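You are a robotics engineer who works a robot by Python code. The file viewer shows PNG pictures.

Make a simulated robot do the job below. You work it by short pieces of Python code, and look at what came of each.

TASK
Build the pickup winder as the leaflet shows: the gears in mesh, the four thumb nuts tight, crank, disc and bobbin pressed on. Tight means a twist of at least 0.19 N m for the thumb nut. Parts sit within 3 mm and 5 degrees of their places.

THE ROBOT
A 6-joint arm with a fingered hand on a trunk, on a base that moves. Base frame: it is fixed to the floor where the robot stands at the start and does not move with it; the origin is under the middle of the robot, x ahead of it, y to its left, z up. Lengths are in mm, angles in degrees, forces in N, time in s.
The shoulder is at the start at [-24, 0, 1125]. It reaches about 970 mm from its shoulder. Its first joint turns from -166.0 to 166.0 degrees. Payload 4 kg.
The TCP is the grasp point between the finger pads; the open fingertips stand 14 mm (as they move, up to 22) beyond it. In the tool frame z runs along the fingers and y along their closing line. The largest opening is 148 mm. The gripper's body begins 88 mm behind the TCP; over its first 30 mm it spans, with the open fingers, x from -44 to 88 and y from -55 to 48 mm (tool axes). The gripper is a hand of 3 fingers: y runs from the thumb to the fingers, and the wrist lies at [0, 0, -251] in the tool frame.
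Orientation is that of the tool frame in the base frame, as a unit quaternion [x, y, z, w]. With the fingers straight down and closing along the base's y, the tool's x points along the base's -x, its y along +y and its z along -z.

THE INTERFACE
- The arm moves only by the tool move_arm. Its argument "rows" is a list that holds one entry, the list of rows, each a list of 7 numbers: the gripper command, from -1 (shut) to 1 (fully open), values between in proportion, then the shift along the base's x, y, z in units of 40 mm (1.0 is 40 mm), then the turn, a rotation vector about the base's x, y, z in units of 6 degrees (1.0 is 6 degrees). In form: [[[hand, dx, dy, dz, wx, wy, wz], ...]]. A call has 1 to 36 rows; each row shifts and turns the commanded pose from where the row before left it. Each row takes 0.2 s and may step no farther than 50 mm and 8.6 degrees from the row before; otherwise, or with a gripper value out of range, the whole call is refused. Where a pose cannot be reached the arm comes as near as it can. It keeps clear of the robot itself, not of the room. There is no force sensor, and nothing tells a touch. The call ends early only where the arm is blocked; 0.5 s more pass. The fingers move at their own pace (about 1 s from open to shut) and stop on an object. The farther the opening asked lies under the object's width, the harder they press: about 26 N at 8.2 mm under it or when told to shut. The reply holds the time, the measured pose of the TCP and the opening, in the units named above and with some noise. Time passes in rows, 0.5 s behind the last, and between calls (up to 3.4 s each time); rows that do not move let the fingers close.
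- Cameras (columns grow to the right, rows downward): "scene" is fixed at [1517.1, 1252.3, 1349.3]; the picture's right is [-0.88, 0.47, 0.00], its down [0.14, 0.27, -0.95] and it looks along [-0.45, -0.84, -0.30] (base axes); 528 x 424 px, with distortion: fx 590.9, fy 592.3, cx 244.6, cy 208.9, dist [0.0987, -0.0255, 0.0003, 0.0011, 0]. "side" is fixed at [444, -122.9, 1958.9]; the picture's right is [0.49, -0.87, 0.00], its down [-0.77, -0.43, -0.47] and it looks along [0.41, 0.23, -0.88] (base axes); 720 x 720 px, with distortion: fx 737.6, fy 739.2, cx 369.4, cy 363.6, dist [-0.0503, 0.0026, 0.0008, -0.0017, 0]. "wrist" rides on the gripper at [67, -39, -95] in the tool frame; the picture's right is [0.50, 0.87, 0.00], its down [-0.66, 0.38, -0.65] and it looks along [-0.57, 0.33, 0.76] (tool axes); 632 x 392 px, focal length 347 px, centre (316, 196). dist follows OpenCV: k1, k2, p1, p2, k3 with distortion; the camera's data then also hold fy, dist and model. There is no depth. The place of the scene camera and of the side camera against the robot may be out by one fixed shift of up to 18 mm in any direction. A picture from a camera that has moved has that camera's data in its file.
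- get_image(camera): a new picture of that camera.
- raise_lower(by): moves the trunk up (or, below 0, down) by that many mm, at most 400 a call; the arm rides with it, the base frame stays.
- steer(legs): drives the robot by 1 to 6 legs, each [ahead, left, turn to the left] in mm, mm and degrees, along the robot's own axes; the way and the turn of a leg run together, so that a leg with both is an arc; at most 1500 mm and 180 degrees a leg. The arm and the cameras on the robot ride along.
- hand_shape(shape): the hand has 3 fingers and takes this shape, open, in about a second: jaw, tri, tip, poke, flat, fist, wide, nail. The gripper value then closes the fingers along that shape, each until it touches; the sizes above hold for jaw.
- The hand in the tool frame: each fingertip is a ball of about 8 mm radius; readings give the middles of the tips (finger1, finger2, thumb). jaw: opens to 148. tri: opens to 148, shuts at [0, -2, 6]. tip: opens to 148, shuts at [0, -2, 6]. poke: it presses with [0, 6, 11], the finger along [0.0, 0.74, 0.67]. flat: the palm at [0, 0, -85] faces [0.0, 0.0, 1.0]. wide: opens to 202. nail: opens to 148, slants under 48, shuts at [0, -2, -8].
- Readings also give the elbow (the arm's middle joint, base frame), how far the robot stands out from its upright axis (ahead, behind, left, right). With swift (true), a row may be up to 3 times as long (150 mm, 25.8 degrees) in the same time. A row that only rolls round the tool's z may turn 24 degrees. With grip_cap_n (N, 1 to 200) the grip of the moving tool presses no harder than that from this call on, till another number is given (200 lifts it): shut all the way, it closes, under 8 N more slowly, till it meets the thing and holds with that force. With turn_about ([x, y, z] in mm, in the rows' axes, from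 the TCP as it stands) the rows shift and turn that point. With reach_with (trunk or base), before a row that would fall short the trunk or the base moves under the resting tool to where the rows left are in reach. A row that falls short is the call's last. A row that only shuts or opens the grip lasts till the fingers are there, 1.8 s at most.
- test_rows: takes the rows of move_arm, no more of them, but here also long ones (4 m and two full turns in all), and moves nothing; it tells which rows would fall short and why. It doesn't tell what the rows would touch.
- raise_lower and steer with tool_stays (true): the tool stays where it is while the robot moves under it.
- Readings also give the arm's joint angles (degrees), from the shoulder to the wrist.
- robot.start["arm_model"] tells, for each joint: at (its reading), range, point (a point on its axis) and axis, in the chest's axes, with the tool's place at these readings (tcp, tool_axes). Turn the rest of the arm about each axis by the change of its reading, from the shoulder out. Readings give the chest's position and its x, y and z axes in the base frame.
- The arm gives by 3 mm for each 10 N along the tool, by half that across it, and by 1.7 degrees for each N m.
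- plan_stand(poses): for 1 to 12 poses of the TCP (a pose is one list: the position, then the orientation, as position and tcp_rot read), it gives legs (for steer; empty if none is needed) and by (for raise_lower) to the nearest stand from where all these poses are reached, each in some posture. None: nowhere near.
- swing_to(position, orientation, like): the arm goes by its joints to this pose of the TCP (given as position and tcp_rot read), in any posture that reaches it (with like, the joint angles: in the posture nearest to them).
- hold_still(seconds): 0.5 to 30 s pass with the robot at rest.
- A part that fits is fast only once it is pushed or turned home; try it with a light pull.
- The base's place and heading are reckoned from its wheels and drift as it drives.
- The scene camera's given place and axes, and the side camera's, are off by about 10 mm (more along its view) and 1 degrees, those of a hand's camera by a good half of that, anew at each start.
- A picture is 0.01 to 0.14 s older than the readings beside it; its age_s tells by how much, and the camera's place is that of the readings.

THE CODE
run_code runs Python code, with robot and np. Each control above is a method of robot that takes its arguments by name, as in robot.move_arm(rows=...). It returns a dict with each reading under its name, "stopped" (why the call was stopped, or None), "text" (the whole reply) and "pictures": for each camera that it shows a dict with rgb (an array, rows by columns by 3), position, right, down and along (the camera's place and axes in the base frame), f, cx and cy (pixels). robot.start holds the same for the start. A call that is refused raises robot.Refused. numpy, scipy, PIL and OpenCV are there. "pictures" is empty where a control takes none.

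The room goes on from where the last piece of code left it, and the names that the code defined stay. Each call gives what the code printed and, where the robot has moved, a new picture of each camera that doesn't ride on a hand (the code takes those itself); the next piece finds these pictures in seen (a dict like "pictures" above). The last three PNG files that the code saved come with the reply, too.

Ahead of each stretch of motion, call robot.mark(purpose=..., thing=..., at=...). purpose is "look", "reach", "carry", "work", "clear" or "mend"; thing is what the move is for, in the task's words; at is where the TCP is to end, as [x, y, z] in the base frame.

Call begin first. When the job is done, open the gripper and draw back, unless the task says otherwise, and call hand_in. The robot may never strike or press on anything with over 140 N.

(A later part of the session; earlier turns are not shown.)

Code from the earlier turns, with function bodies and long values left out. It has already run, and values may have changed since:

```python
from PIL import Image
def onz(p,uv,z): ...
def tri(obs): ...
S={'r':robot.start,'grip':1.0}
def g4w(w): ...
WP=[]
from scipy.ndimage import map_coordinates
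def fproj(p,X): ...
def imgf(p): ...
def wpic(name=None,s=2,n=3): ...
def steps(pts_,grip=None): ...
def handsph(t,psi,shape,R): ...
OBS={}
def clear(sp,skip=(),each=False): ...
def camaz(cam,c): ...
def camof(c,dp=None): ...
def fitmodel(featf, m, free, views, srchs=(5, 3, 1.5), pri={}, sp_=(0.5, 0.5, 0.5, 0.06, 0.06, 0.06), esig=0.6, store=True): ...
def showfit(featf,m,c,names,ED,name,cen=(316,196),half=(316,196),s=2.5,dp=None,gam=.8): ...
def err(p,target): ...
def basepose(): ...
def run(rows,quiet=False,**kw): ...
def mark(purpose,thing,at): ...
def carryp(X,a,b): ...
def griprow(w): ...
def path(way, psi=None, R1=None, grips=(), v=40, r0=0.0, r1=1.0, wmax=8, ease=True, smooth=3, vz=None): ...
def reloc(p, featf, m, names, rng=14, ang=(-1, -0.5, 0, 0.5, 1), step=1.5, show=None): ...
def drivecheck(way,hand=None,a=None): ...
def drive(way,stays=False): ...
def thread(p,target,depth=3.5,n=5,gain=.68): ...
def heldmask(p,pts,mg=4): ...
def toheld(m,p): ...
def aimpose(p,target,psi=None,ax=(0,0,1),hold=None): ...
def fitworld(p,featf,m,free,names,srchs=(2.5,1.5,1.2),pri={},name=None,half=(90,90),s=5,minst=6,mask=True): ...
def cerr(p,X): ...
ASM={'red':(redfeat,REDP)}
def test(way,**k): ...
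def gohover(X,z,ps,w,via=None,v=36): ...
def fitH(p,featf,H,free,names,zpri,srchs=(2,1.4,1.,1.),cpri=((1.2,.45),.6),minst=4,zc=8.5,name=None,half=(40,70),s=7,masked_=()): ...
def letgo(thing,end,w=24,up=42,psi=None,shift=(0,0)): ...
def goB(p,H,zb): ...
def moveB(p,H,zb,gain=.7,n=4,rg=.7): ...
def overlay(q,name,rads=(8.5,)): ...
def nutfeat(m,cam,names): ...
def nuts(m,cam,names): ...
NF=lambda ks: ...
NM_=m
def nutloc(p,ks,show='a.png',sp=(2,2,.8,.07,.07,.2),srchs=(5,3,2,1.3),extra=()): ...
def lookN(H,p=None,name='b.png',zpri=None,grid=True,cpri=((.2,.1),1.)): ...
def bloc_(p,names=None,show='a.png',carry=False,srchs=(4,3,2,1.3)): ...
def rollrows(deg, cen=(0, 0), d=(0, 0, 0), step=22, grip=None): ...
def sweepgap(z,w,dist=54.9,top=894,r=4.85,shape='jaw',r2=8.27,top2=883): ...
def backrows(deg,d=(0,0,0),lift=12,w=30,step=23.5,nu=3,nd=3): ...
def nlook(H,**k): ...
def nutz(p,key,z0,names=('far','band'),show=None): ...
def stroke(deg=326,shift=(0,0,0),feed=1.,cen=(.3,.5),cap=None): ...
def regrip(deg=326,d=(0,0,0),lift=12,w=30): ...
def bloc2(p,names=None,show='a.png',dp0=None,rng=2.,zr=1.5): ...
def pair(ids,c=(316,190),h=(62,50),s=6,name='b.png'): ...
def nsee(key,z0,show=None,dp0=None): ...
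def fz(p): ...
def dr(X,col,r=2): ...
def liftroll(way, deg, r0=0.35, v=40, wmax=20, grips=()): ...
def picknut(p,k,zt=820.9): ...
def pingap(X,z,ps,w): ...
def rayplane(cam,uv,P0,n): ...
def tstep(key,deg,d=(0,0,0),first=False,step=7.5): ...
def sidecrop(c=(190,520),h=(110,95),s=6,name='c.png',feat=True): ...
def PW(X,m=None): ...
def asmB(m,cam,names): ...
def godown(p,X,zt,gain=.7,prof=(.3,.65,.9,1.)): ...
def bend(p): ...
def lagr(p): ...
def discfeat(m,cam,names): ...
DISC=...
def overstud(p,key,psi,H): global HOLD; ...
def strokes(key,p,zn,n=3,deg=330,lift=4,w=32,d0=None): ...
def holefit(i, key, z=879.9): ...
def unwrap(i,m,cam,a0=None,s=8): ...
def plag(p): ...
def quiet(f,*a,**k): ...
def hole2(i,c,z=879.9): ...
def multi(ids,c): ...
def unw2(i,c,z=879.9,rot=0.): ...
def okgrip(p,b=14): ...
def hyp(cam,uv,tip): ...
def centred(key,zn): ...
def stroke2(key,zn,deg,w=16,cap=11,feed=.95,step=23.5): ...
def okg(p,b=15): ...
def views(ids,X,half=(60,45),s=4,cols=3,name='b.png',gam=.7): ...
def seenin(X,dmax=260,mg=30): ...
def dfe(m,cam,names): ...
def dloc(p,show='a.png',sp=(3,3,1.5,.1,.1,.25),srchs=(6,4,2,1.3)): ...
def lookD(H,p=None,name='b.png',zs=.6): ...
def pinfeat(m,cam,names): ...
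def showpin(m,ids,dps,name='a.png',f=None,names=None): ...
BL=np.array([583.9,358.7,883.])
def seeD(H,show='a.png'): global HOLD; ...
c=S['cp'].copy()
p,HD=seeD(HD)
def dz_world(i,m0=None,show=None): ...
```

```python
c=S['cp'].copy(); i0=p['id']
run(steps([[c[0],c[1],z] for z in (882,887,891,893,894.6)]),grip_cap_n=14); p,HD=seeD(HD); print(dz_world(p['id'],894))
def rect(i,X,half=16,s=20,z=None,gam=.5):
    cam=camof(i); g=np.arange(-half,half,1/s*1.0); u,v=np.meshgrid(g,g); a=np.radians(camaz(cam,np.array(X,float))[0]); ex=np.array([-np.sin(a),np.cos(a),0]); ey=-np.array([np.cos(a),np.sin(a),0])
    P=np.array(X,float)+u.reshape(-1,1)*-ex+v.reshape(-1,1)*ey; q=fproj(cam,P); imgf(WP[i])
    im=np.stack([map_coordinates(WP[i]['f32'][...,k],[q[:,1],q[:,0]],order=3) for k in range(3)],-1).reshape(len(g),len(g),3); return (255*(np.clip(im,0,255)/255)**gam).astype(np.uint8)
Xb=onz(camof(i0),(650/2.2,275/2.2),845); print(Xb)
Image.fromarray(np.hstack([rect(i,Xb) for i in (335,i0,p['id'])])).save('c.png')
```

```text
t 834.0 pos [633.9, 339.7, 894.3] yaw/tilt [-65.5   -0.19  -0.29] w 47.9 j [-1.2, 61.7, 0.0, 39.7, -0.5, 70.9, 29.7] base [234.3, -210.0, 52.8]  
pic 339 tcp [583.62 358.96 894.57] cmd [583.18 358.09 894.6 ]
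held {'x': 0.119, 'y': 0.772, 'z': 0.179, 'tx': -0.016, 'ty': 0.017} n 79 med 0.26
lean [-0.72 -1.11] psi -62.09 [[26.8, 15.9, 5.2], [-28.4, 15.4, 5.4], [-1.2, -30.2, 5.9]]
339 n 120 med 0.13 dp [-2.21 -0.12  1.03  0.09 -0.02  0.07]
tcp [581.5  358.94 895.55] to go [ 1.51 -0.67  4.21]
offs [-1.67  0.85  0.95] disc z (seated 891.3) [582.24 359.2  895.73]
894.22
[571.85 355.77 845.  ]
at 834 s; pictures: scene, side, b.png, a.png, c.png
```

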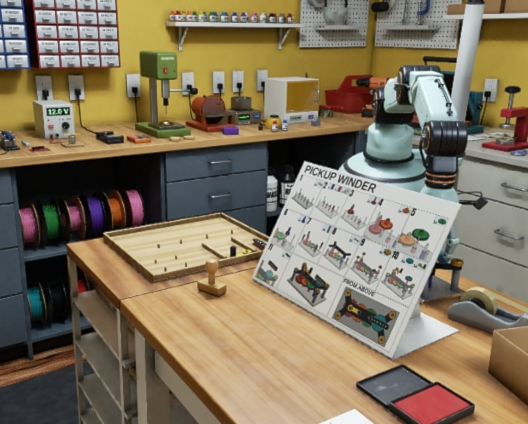

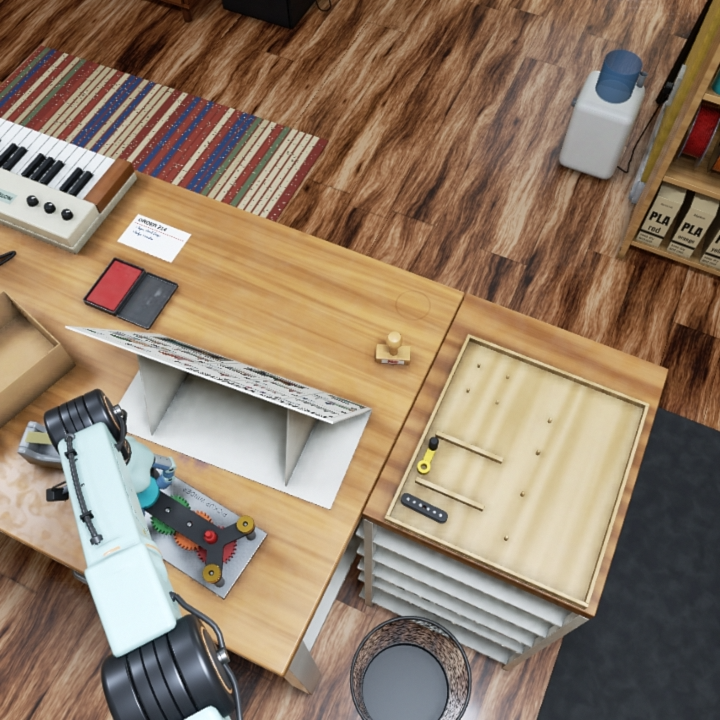

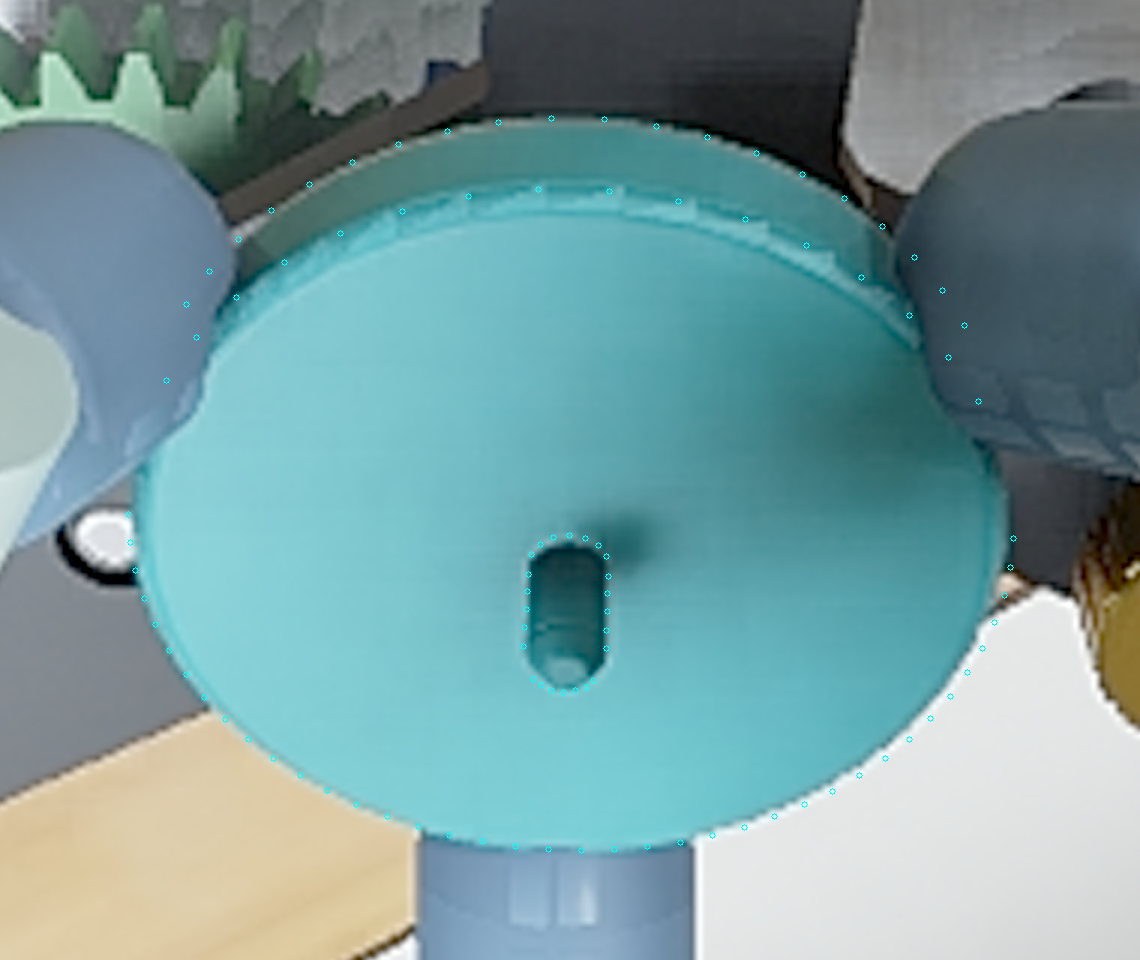

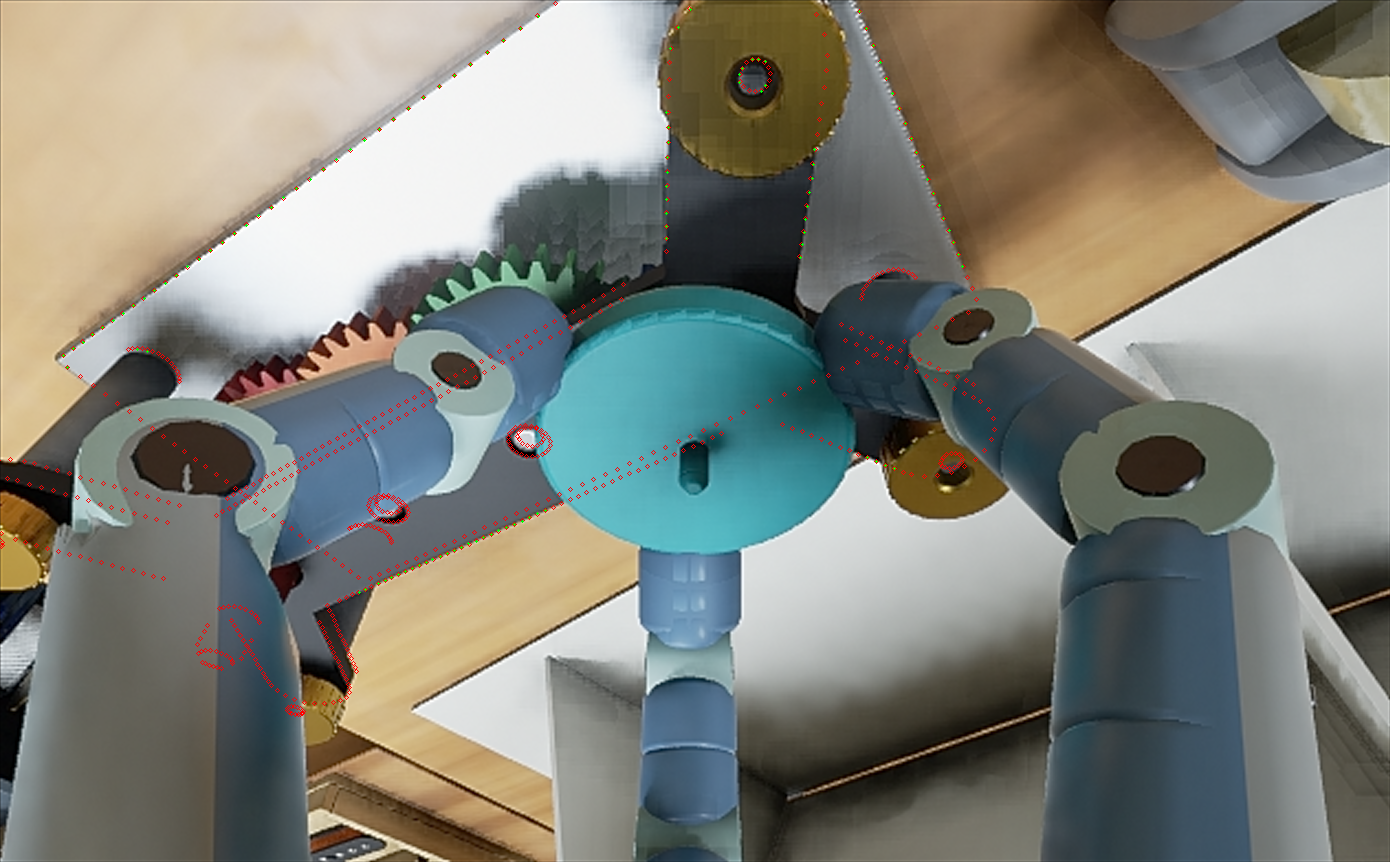

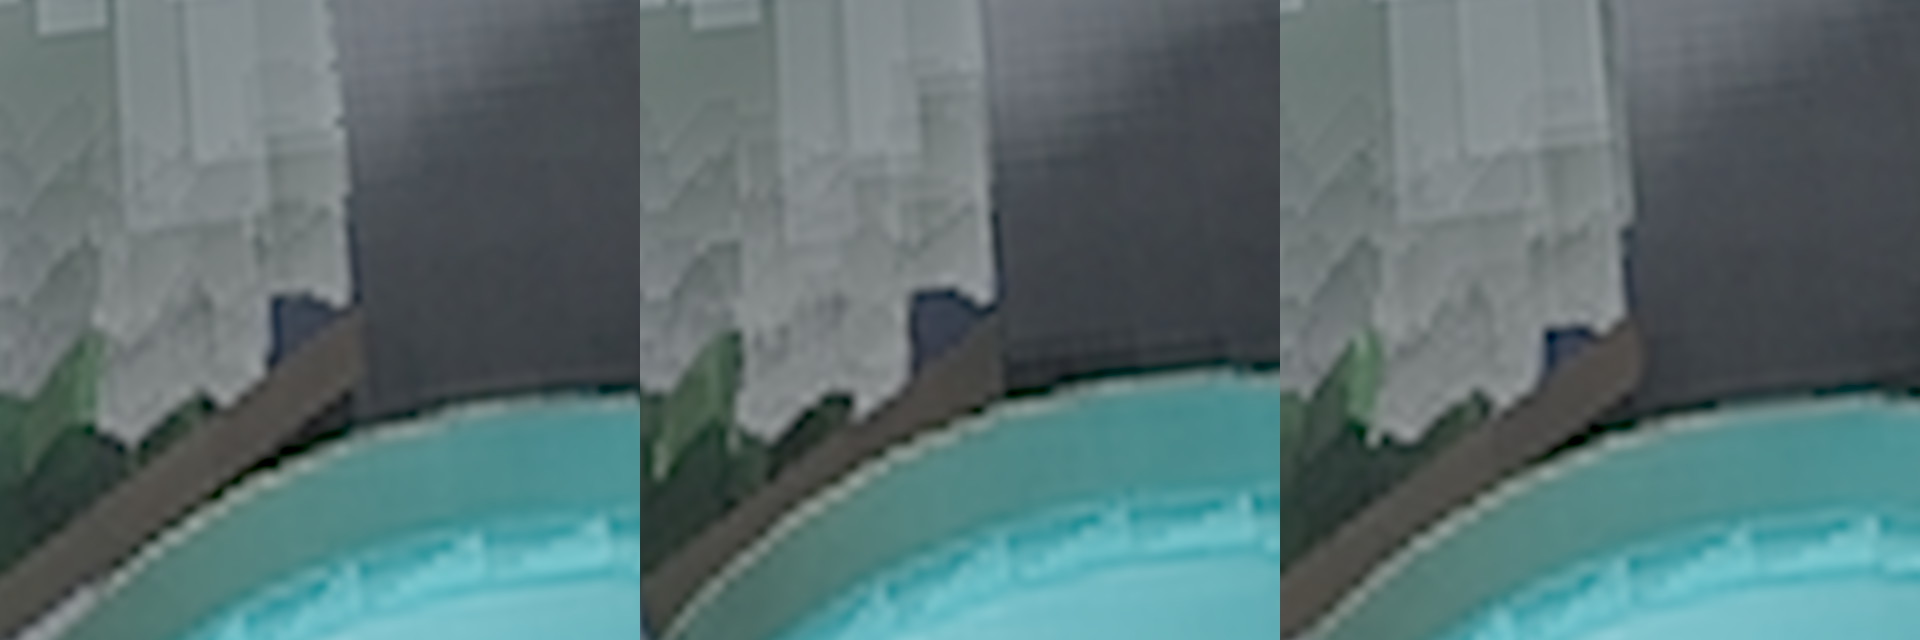

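```python
c=S['cp'].copy(); run(steps([[c[0],c[1],z] for z in (892.5,890.3)]),quiet=True)
mark('clear','disc',[582,359,930]); run(griprow(66)); p=wpic(); bloc2(p); print('disc z',dz_world(p['id'],891.5)); fz(p)
Image.fromarray(np.hstack([rect(i,Xb) for i in (335,339,p['id'])])).save('c.png')
```

```text
t 835.6 pos [632.4, 338.6, 889.5] yaw/tilt [-65.5   -0.19  -0.29] w 66.3 j [-1.2, 61.8, 0.0, 40.3, -0.5, 70.2, 29.7] base [234.3, -210.0, 52.8]  
pic 340 tcp [583.24 358.09 889.76] cmd [583.18 358.09 890.3 ]
340 n 220 med 0.21 dp [-1.76 -0.18  1.    0.11  0.16  0.17]
disc z 891.93
finger az [31.3, 151.6, -90.7] R [41.1, 41.6, 39.8] lag by reading -0.11
at 836 s; pictures: scene, side, a.png, c.png
```

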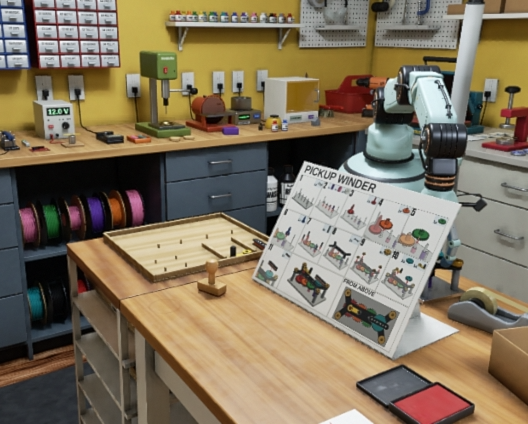

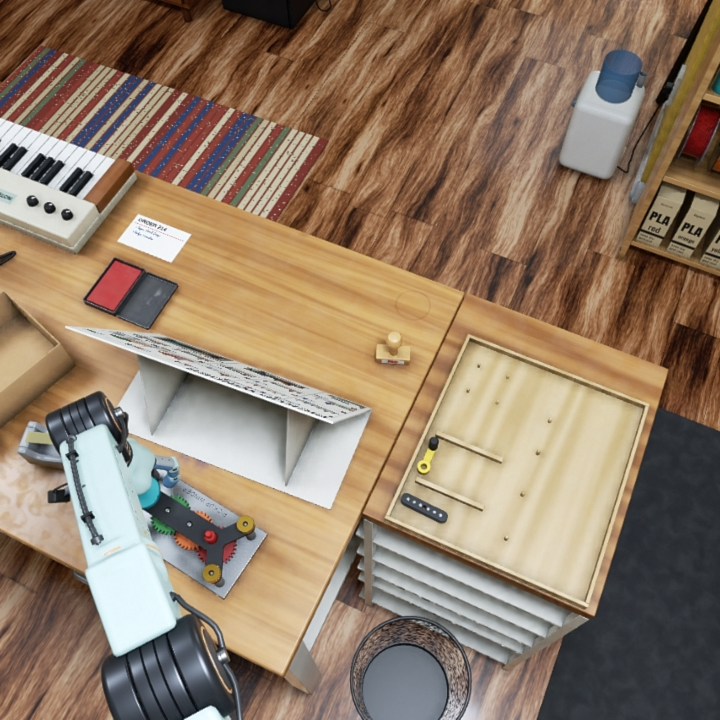

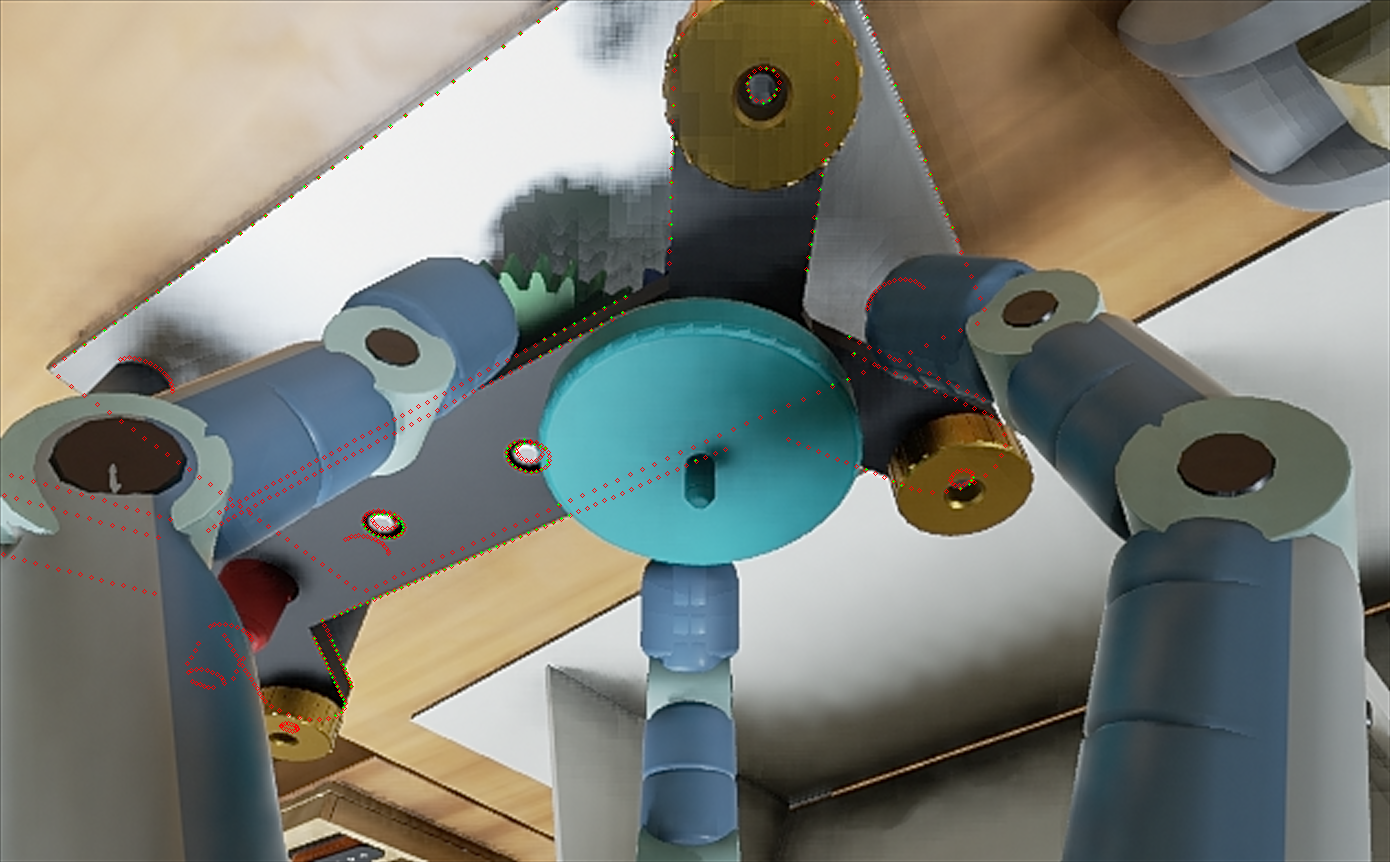

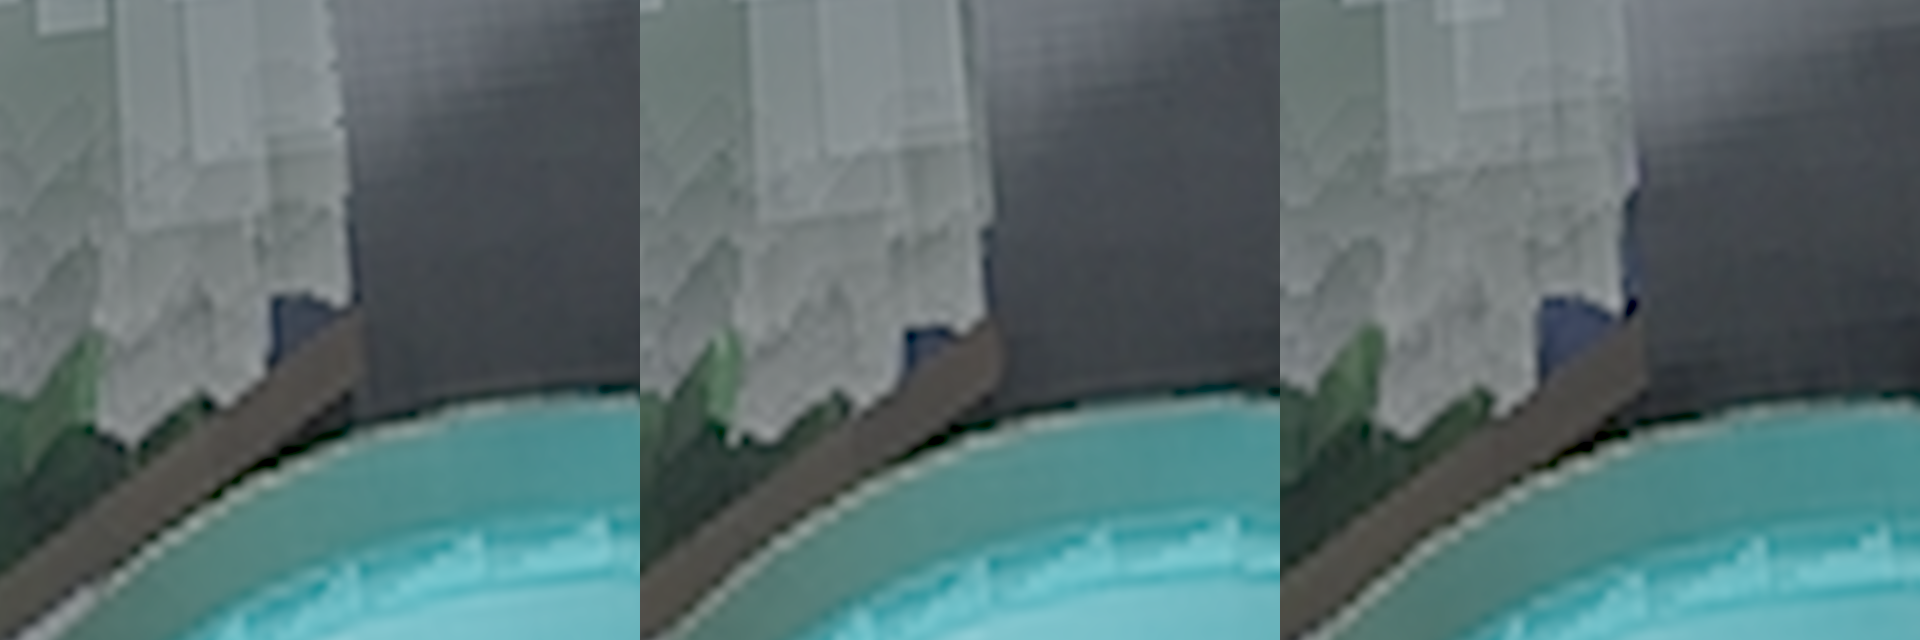

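```python
def frame(m):
    nz=np.array([m.get('tx',0),m.get('ty',0)]); ez=np.array([-nz[0],-nz[1],1.]); ez/=np.linalg.norm(ez); a=np.radians(m['th']); ex=np.array([np.cos(a),np.sin(a),0]); ex-=ez*(ex@ez); ex/=np.linalg.norm(ex)
    return np.array([m['x'],m['y'],m['z']]),np.c_[ex,np.cross(ez,ex),ez]
def crankfeat(m,cam,names):
    # origin: middle of the ring's top face; u toward the knob
    c,R=frame(m); L=R.T@(cam['position']-c); W=lambda P:c+np.array(P)@R.T; F={}
    def A(o,r,z,a):
        az=np.arctan2(L[1],L[0]-o); f=lambda t:W(np.c_[o+r*np.cos(az+np.radians(t)),r*np.sin(az+np.radians(t)),np.full(len(t),z)]); return f(a),f(a+1)
    def sides(o,r,zs):
        d=np.hypot(L[0]-o,L[1]); op=np.degrees(np.arccos(min(r/d,.5))); P=np.vstack([A(o,r,z,np.array([op,-op]))[0] for z in zs]); return P,P+R[:,2]*.5
    for n in names:
        if n=='c.face': F[n]=A(0,m['r']-m['ch'],0,np.linspace(-70,70,12))
        elif n=='c.far': F[n]=A(0,m['r']-.15,-m['ch']*.7,np.linspace(100,260,16))
        elif n=='c.hole': F[n]=A(0,m['ri'],-m['ci'],np.linspace(110,250,9))
        elif n=='c.holen': F[n]=A(0,m['ri']+m['ci'],0,np.linspace(-50,50,7))
        elif n=='c.bot': F[n]=A(0,m['r'],-m['H']+.4,np.linspace(-45,45,9))
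        elif n=='k.top': F[n]=A(m['L'],m['rk']-m['ck'],m['hk'],np.linspace(-120,120,13))
        elif n=='k.side': F[n]=sides(m['L'],m['rk'],np.linspace(m['za']+6,m['hk']-4,6))
        elif n=='k.foot': F[n]=A(m['L'],m['rk'],m['za'],np.linspace(-60,60,9))
        elif n in('a.l','a.r'):
            s=1 if n=='a.l' else -1; u=np.linspace(m['r']+2,m['L']-9,8); near=L[1]*s>m['w']; v=s*(m['w']-(m['ca'] if near else m['ca']*.3)); P=np.c_[u,np.full(8,v),np.full(8,m['za']-(0 if near else m['ca']*.3))]; F[n]=(W(P),W(P+[.5,0,0]))
        elif n=='a.b':
            s=np.sign(L[1]); u=np.linspace(m['r']+2,m['L']-2,9); P=np.c_[u,np.full(9,s*m['w']),np.full(9,-m['H']+.3)]; F[n]=(W(P),W(P+[.5,0,0]))
        else: F.update(nuts(NM_,cam,[n]))
    return F
CN=['c.face','c.far','c.hole','c.holen','c.bot','k.top','k.side','k.foot','a.l','a.r','a.b']
# first guesses from picked points
def pick(i,X,px,half,s): 
    cam=camof(i); k=150/np.linalg.norm(np.array(X)-cam['position']); u=fproj(cam,np.array(X,float)); return (np.round(u-np.array(half)*k)+(np.array(px)+.5)/(s/k)-.5)
X0=[876,13,820]; obs=lambda L:[(camof(i),pick(i,X0,px,(85,65),3)) for i,px in L]
print('ring',tri(obs([(60,(385,108)),(105,(375,140)),(113,(382,171)),(114,(408,157)),(158,(392,100))])))
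print('knob',tri(obs([(60,(139,360)),(113,(68,300)),(114,(112,330)),(117,(78,330)),(158,(140,358))])))
print(OBS['wallL'],OBS['wallN'],OBS['rib1'])
for d in (700,710,720):
    b=basepose(); a=np.radians(19); print(d); test([[b[0]+d*np.cos(a),b[1]+d*np.sin(a),935],[b[0]+d*np.cos(a),b[1]+d*np.sin(a),835]])
```

```text
ring (array([857.77,  11.9 , 817.7 ]), [0.3, 0.2, 0.7, 0.5, 1.1])
knob (array([898.82,  16.93, 836.12]), [0.5, 1.3, 1.2, 2.2, 1.6])
[(array([753.35,  24.62]), array([1119.35,   56.85]), 3, np.float64(819.0192940084839), np.float64(819.0192940084839))] [(array([ 782.63, -307.81]), array([753.35,  24.62]), 3, np.float64(819.0192940084839), np.float64(819.0192940084839))] [(array([ 846.47, -103.51]), array([833.92,  13.48]), 3.5, 817.0, 817.0)]
700
every row is in reach
fingertips at the last pose, as now bent (base frame): [[914.0, 19.0, 830.0], [943.0, -46.0, 831.0], [873.0, -38.0, 829.0]]
710
would fall short: row 2 (row 2: the arm is stretched; short by 11.0 mm and 0.0 degrees; no clear posture reaches the last pose from here; it does with the base 100.0 mm ahead and 0.0 to the left; it does with the tool turned by [6.0, -14.0, 0.0] degrees about the base axes; with reach_with the robot looks for a place from which the rows are in reach)
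fingertips at the last pose, as now bent (base frame): [[924.0, 22.0, 830.0], [952.0, -43.0, 831.0], [883.0, -36.0, 829.0]]
720
would fall short: row 2 (row 2: the arm is stretched; short by 37.0 mm and 0.0 degrees; no clear posture reaches the last pose from here; it does with the base 100.0 mm ahead and 0.0 to the left; it does with the tool turned by [12.0, -27.0, 0.0] degrees about the base axes; with reach_with the robot looks for a place from which the rows are in reach)
fingertips at the last pose, as now bent (base frame): [[933.0, 24.0, 830.0], [962.0, -41.0, 831.0], [892.0, -33.0, 829.0]]
at 836 s; pictures: scene, side
```

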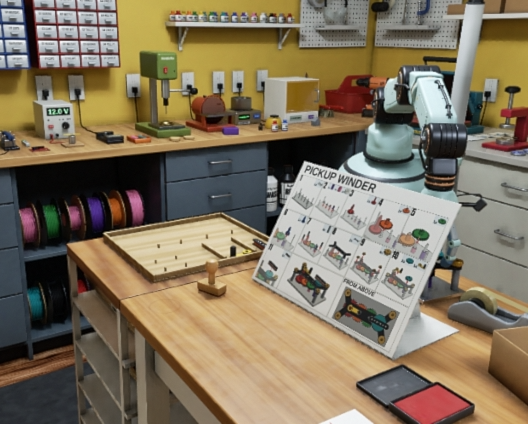

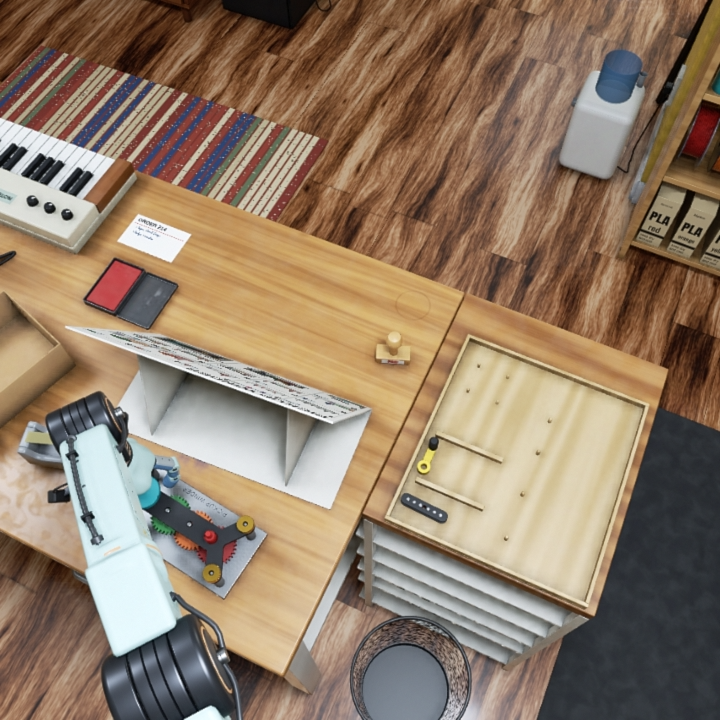

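```python
import inspect
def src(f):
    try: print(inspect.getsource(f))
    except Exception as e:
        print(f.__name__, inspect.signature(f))
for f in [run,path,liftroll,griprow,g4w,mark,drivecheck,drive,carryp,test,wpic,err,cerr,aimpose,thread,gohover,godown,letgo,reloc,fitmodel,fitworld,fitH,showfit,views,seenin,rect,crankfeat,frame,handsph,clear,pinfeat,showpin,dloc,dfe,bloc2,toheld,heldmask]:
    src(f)
print(CN); print(S)
```

```text
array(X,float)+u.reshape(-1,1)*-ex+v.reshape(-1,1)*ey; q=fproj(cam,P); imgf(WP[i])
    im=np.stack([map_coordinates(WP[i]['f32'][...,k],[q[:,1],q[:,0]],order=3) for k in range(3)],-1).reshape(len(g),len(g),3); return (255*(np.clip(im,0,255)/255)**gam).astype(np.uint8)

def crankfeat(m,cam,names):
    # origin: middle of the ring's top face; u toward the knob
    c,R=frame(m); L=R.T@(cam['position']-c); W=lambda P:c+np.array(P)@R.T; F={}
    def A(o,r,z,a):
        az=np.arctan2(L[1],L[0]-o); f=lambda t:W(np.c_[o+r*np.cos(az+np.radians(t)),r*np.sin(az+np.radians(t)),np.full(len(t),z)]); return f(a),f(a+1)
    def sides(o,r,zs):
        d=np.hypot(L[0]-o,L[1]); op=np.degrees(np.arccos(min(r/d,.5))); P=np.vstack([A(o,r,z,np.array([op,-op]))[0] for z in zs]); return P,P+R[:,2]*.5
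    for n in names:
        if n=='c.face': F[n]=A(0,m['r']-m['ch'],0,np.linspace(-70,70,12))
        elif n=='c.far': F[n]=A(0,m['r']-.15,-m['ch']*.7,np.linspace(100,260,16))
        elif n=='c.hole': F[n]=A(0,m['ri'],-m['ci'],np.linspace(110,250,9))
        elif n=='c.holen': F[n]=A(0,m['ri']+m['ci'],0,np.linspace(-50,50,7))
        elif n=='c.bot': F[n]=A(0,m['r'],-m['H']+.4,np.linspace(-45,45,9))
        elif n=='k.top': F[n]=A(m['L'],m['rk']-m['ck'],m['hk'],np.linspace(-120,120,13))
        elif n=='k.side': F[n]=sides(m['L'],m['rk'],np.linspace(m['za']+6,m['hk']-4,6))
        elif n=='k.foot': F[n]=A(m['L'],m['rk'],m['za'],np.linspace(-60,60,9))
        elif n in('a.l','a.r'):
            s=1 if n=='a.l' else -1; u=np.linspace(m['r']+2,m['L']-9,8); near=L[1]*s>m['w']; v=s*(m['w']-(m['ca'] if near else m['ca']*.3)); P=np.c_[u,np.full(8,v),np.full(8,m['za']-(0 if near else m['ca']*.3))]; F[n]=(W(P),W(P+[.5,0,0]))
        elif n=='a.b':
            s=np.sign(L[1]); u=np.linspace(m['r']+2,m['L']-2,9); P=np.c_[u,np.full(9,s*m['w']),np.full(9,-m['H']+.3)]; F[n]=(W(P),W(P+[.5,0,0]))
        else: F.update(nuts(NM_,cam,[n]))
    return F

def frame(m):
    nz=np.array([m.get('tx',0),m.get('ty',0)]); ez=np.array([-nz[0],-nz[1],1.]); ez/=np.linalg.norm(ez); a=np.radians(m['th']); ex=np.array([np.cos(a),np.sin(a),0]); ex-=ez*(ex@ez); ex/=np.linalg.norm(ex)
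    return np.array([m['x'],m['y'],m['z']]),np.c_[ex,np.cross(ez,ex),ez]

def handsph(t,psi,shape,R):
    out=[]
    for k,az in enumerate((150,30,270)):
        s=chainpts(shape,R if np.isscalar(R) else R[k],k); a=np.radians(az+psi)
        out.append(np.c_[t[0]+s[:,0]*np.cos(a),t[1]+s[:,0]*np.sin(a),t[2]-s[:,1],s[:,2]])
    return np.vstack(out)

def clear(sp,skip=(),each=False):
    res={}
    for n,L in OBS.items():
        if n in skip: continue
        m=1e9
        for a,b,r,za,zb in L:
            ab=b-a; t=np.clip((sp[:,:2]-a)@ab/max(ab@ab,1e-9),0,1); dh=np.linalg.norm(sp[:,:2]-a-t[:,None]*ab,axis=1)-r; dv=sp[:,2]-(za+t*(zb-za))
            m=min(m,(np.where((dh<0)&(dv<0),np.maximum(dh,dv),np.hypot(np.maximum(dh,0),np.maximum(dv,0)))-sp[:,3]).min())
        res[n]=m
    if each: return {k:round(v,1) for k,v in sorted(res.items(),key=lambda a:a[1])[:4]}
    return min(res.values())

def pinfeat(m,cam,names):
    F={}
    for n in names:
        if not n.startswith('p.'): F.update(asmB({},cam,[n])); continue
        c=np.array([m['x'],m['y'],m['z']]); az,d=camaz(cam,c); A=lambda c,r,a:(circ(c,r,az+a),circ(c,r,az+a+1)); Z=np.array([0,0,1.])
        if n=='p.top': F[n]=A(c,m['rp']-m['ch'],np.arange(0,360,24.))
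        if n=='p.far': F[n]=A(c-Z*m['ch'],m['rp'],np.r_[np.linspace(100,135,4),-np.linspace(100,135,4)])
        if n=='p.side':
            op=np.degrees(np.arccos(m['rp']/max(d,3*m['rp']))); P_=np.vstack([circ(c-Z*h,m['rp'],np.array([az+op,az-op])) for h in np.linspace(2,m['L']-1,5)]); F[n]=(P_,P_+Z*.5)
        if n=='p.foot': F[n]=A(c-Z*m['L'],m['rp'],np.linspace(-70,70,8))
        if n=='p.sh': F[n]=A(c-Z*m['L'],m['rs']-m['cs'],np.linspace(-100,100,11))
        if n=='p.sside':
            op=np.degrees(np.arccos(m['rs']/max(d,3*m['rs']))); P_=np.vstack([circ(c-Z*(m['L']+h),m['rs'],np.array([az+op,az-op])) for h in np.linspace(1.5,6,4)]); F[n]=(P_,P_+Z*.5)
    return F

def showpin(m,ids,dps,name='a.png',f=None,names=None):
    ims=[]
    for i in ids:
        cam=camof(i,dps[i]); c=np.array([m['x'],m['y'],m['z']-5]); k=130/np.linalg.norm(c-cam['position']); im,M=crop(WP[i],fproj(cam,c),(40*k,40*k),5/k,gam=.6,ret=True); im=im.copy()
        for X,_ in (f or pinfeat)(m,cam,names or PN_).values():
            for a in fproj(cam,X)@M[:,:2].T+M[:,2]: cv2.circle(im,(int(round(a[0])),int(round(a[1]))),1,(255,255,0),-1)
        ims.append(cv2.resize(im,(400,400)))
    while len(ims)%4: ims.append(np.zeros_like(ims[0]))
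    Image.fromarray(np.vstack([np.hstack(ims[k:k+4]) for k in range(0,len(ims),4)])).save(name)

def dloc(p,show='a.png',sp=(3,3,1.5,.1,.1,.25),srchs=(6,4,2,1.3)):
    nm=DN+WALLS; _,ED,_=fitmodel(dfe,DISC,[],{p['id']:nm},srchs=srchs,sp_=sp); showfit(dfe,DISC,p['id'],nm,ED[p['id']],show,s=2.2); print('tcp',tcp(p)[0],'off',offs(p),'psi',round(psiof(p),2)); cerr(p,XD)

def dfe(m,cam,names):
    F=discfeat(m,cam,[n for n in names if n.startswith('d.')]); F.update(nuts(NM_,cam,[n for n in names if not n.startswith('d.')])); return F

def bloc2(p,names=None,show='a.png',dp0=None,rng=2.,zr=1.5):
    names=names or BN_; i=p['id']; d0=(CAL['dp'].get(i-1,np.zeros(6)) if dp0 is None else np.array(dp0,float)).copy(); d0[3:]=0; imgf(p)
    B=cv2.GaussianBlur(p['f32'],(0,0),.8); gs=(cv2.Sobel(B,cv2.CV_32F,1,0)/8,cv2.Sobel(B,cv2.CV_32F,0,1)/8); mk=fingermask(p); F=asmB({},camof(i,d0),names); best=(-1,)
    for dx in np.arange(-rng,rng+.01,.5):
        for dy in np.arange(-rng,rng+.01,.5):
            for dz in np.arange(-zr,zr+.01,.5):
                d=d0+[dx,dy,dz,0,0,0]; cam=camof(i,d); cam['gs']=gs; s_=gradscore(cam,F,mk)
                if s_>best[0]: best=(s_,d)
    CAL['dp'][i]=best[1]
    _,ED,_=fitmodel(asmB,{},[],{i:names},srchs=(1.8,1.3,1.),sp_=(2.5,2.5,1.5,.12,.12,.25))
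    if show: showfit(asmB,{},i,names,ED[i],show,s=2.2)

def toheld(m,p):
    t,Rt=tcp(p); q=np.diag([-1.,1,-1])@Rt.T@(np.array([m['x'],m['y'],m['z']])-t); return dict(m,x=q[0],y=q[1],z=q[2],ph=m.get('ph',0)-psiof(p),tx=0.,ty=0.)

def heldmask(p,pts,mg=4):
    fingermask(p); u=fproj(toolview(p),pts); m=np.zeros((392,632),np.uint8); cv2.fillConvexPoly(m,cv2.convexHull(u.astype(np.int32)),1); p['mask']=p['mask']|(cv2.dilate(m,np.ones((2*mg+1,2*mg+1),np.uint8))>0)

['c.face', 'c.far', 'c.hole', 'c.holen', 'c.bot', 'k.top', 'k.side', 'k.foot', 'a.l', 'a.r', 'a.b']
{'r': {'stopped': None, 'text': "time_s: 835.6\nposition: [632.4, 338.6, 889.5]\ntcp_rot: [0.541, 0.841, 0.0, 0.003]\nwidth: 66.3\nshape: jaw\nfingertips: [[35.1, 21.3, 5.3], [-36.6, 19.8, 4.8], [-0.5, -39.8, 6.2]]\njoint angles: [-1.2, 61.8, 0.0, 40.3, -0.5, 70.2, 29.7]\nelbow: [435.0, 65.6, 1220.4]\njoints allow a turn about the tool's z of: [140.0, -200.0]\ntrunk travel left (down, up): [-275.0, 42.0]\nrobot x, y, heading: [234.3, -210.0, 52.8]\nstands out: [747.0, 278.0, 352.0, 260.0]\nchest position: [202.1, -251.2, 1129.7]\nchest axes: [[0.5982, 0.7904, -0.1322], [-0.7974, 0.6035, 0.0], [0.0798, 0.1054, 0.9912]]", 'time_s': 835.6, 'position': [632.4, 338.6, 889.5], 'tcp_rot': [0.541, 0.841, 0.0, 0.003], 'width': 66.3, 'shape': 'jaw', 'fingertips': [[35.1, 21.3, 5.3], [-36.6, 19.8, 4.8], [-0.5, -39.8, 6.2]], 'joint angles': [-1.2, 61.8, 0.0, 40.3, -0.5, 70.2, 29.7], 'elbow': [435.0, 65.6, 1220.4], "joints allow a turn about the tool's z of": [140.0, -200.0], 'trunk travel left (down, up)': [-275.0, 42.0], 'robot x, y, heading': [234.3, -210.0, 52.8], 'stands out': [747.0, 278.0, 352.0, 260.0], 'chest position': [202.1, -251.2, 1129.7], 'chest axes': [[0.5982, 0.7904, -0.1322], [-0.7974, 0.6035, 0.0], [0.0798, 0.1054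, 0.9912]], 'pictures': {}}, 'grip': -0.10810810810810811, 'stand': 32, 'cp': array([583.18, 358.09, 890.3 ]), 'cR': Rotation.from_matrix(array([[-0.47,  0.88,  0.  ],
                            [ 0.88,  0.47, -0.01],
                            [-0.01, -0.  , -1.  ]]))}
at 836 s; pictures: none, as the robot has not moved
```

```python
print(seenin([875,14,820])); print(seenin([796,-22,818]))
views([60,104,105,113,114,117,158,173,184],[875,14,820],half=(90,68),s=3,name='a.png')
views([104,105,106,113,173,184,185,186,188],[796,-22,815],half=(120,90),s=2.2,name='b.png')
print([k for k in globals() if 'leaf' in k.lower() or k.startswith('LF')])
```

```text
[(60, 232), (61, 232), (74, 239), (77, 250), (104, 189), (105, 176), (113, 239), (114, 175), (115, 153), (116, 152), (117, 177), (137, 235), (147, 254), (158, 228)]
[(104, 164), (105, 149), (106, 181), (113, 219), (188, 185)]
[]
at 836 s; pictures: a.png, b.png
```

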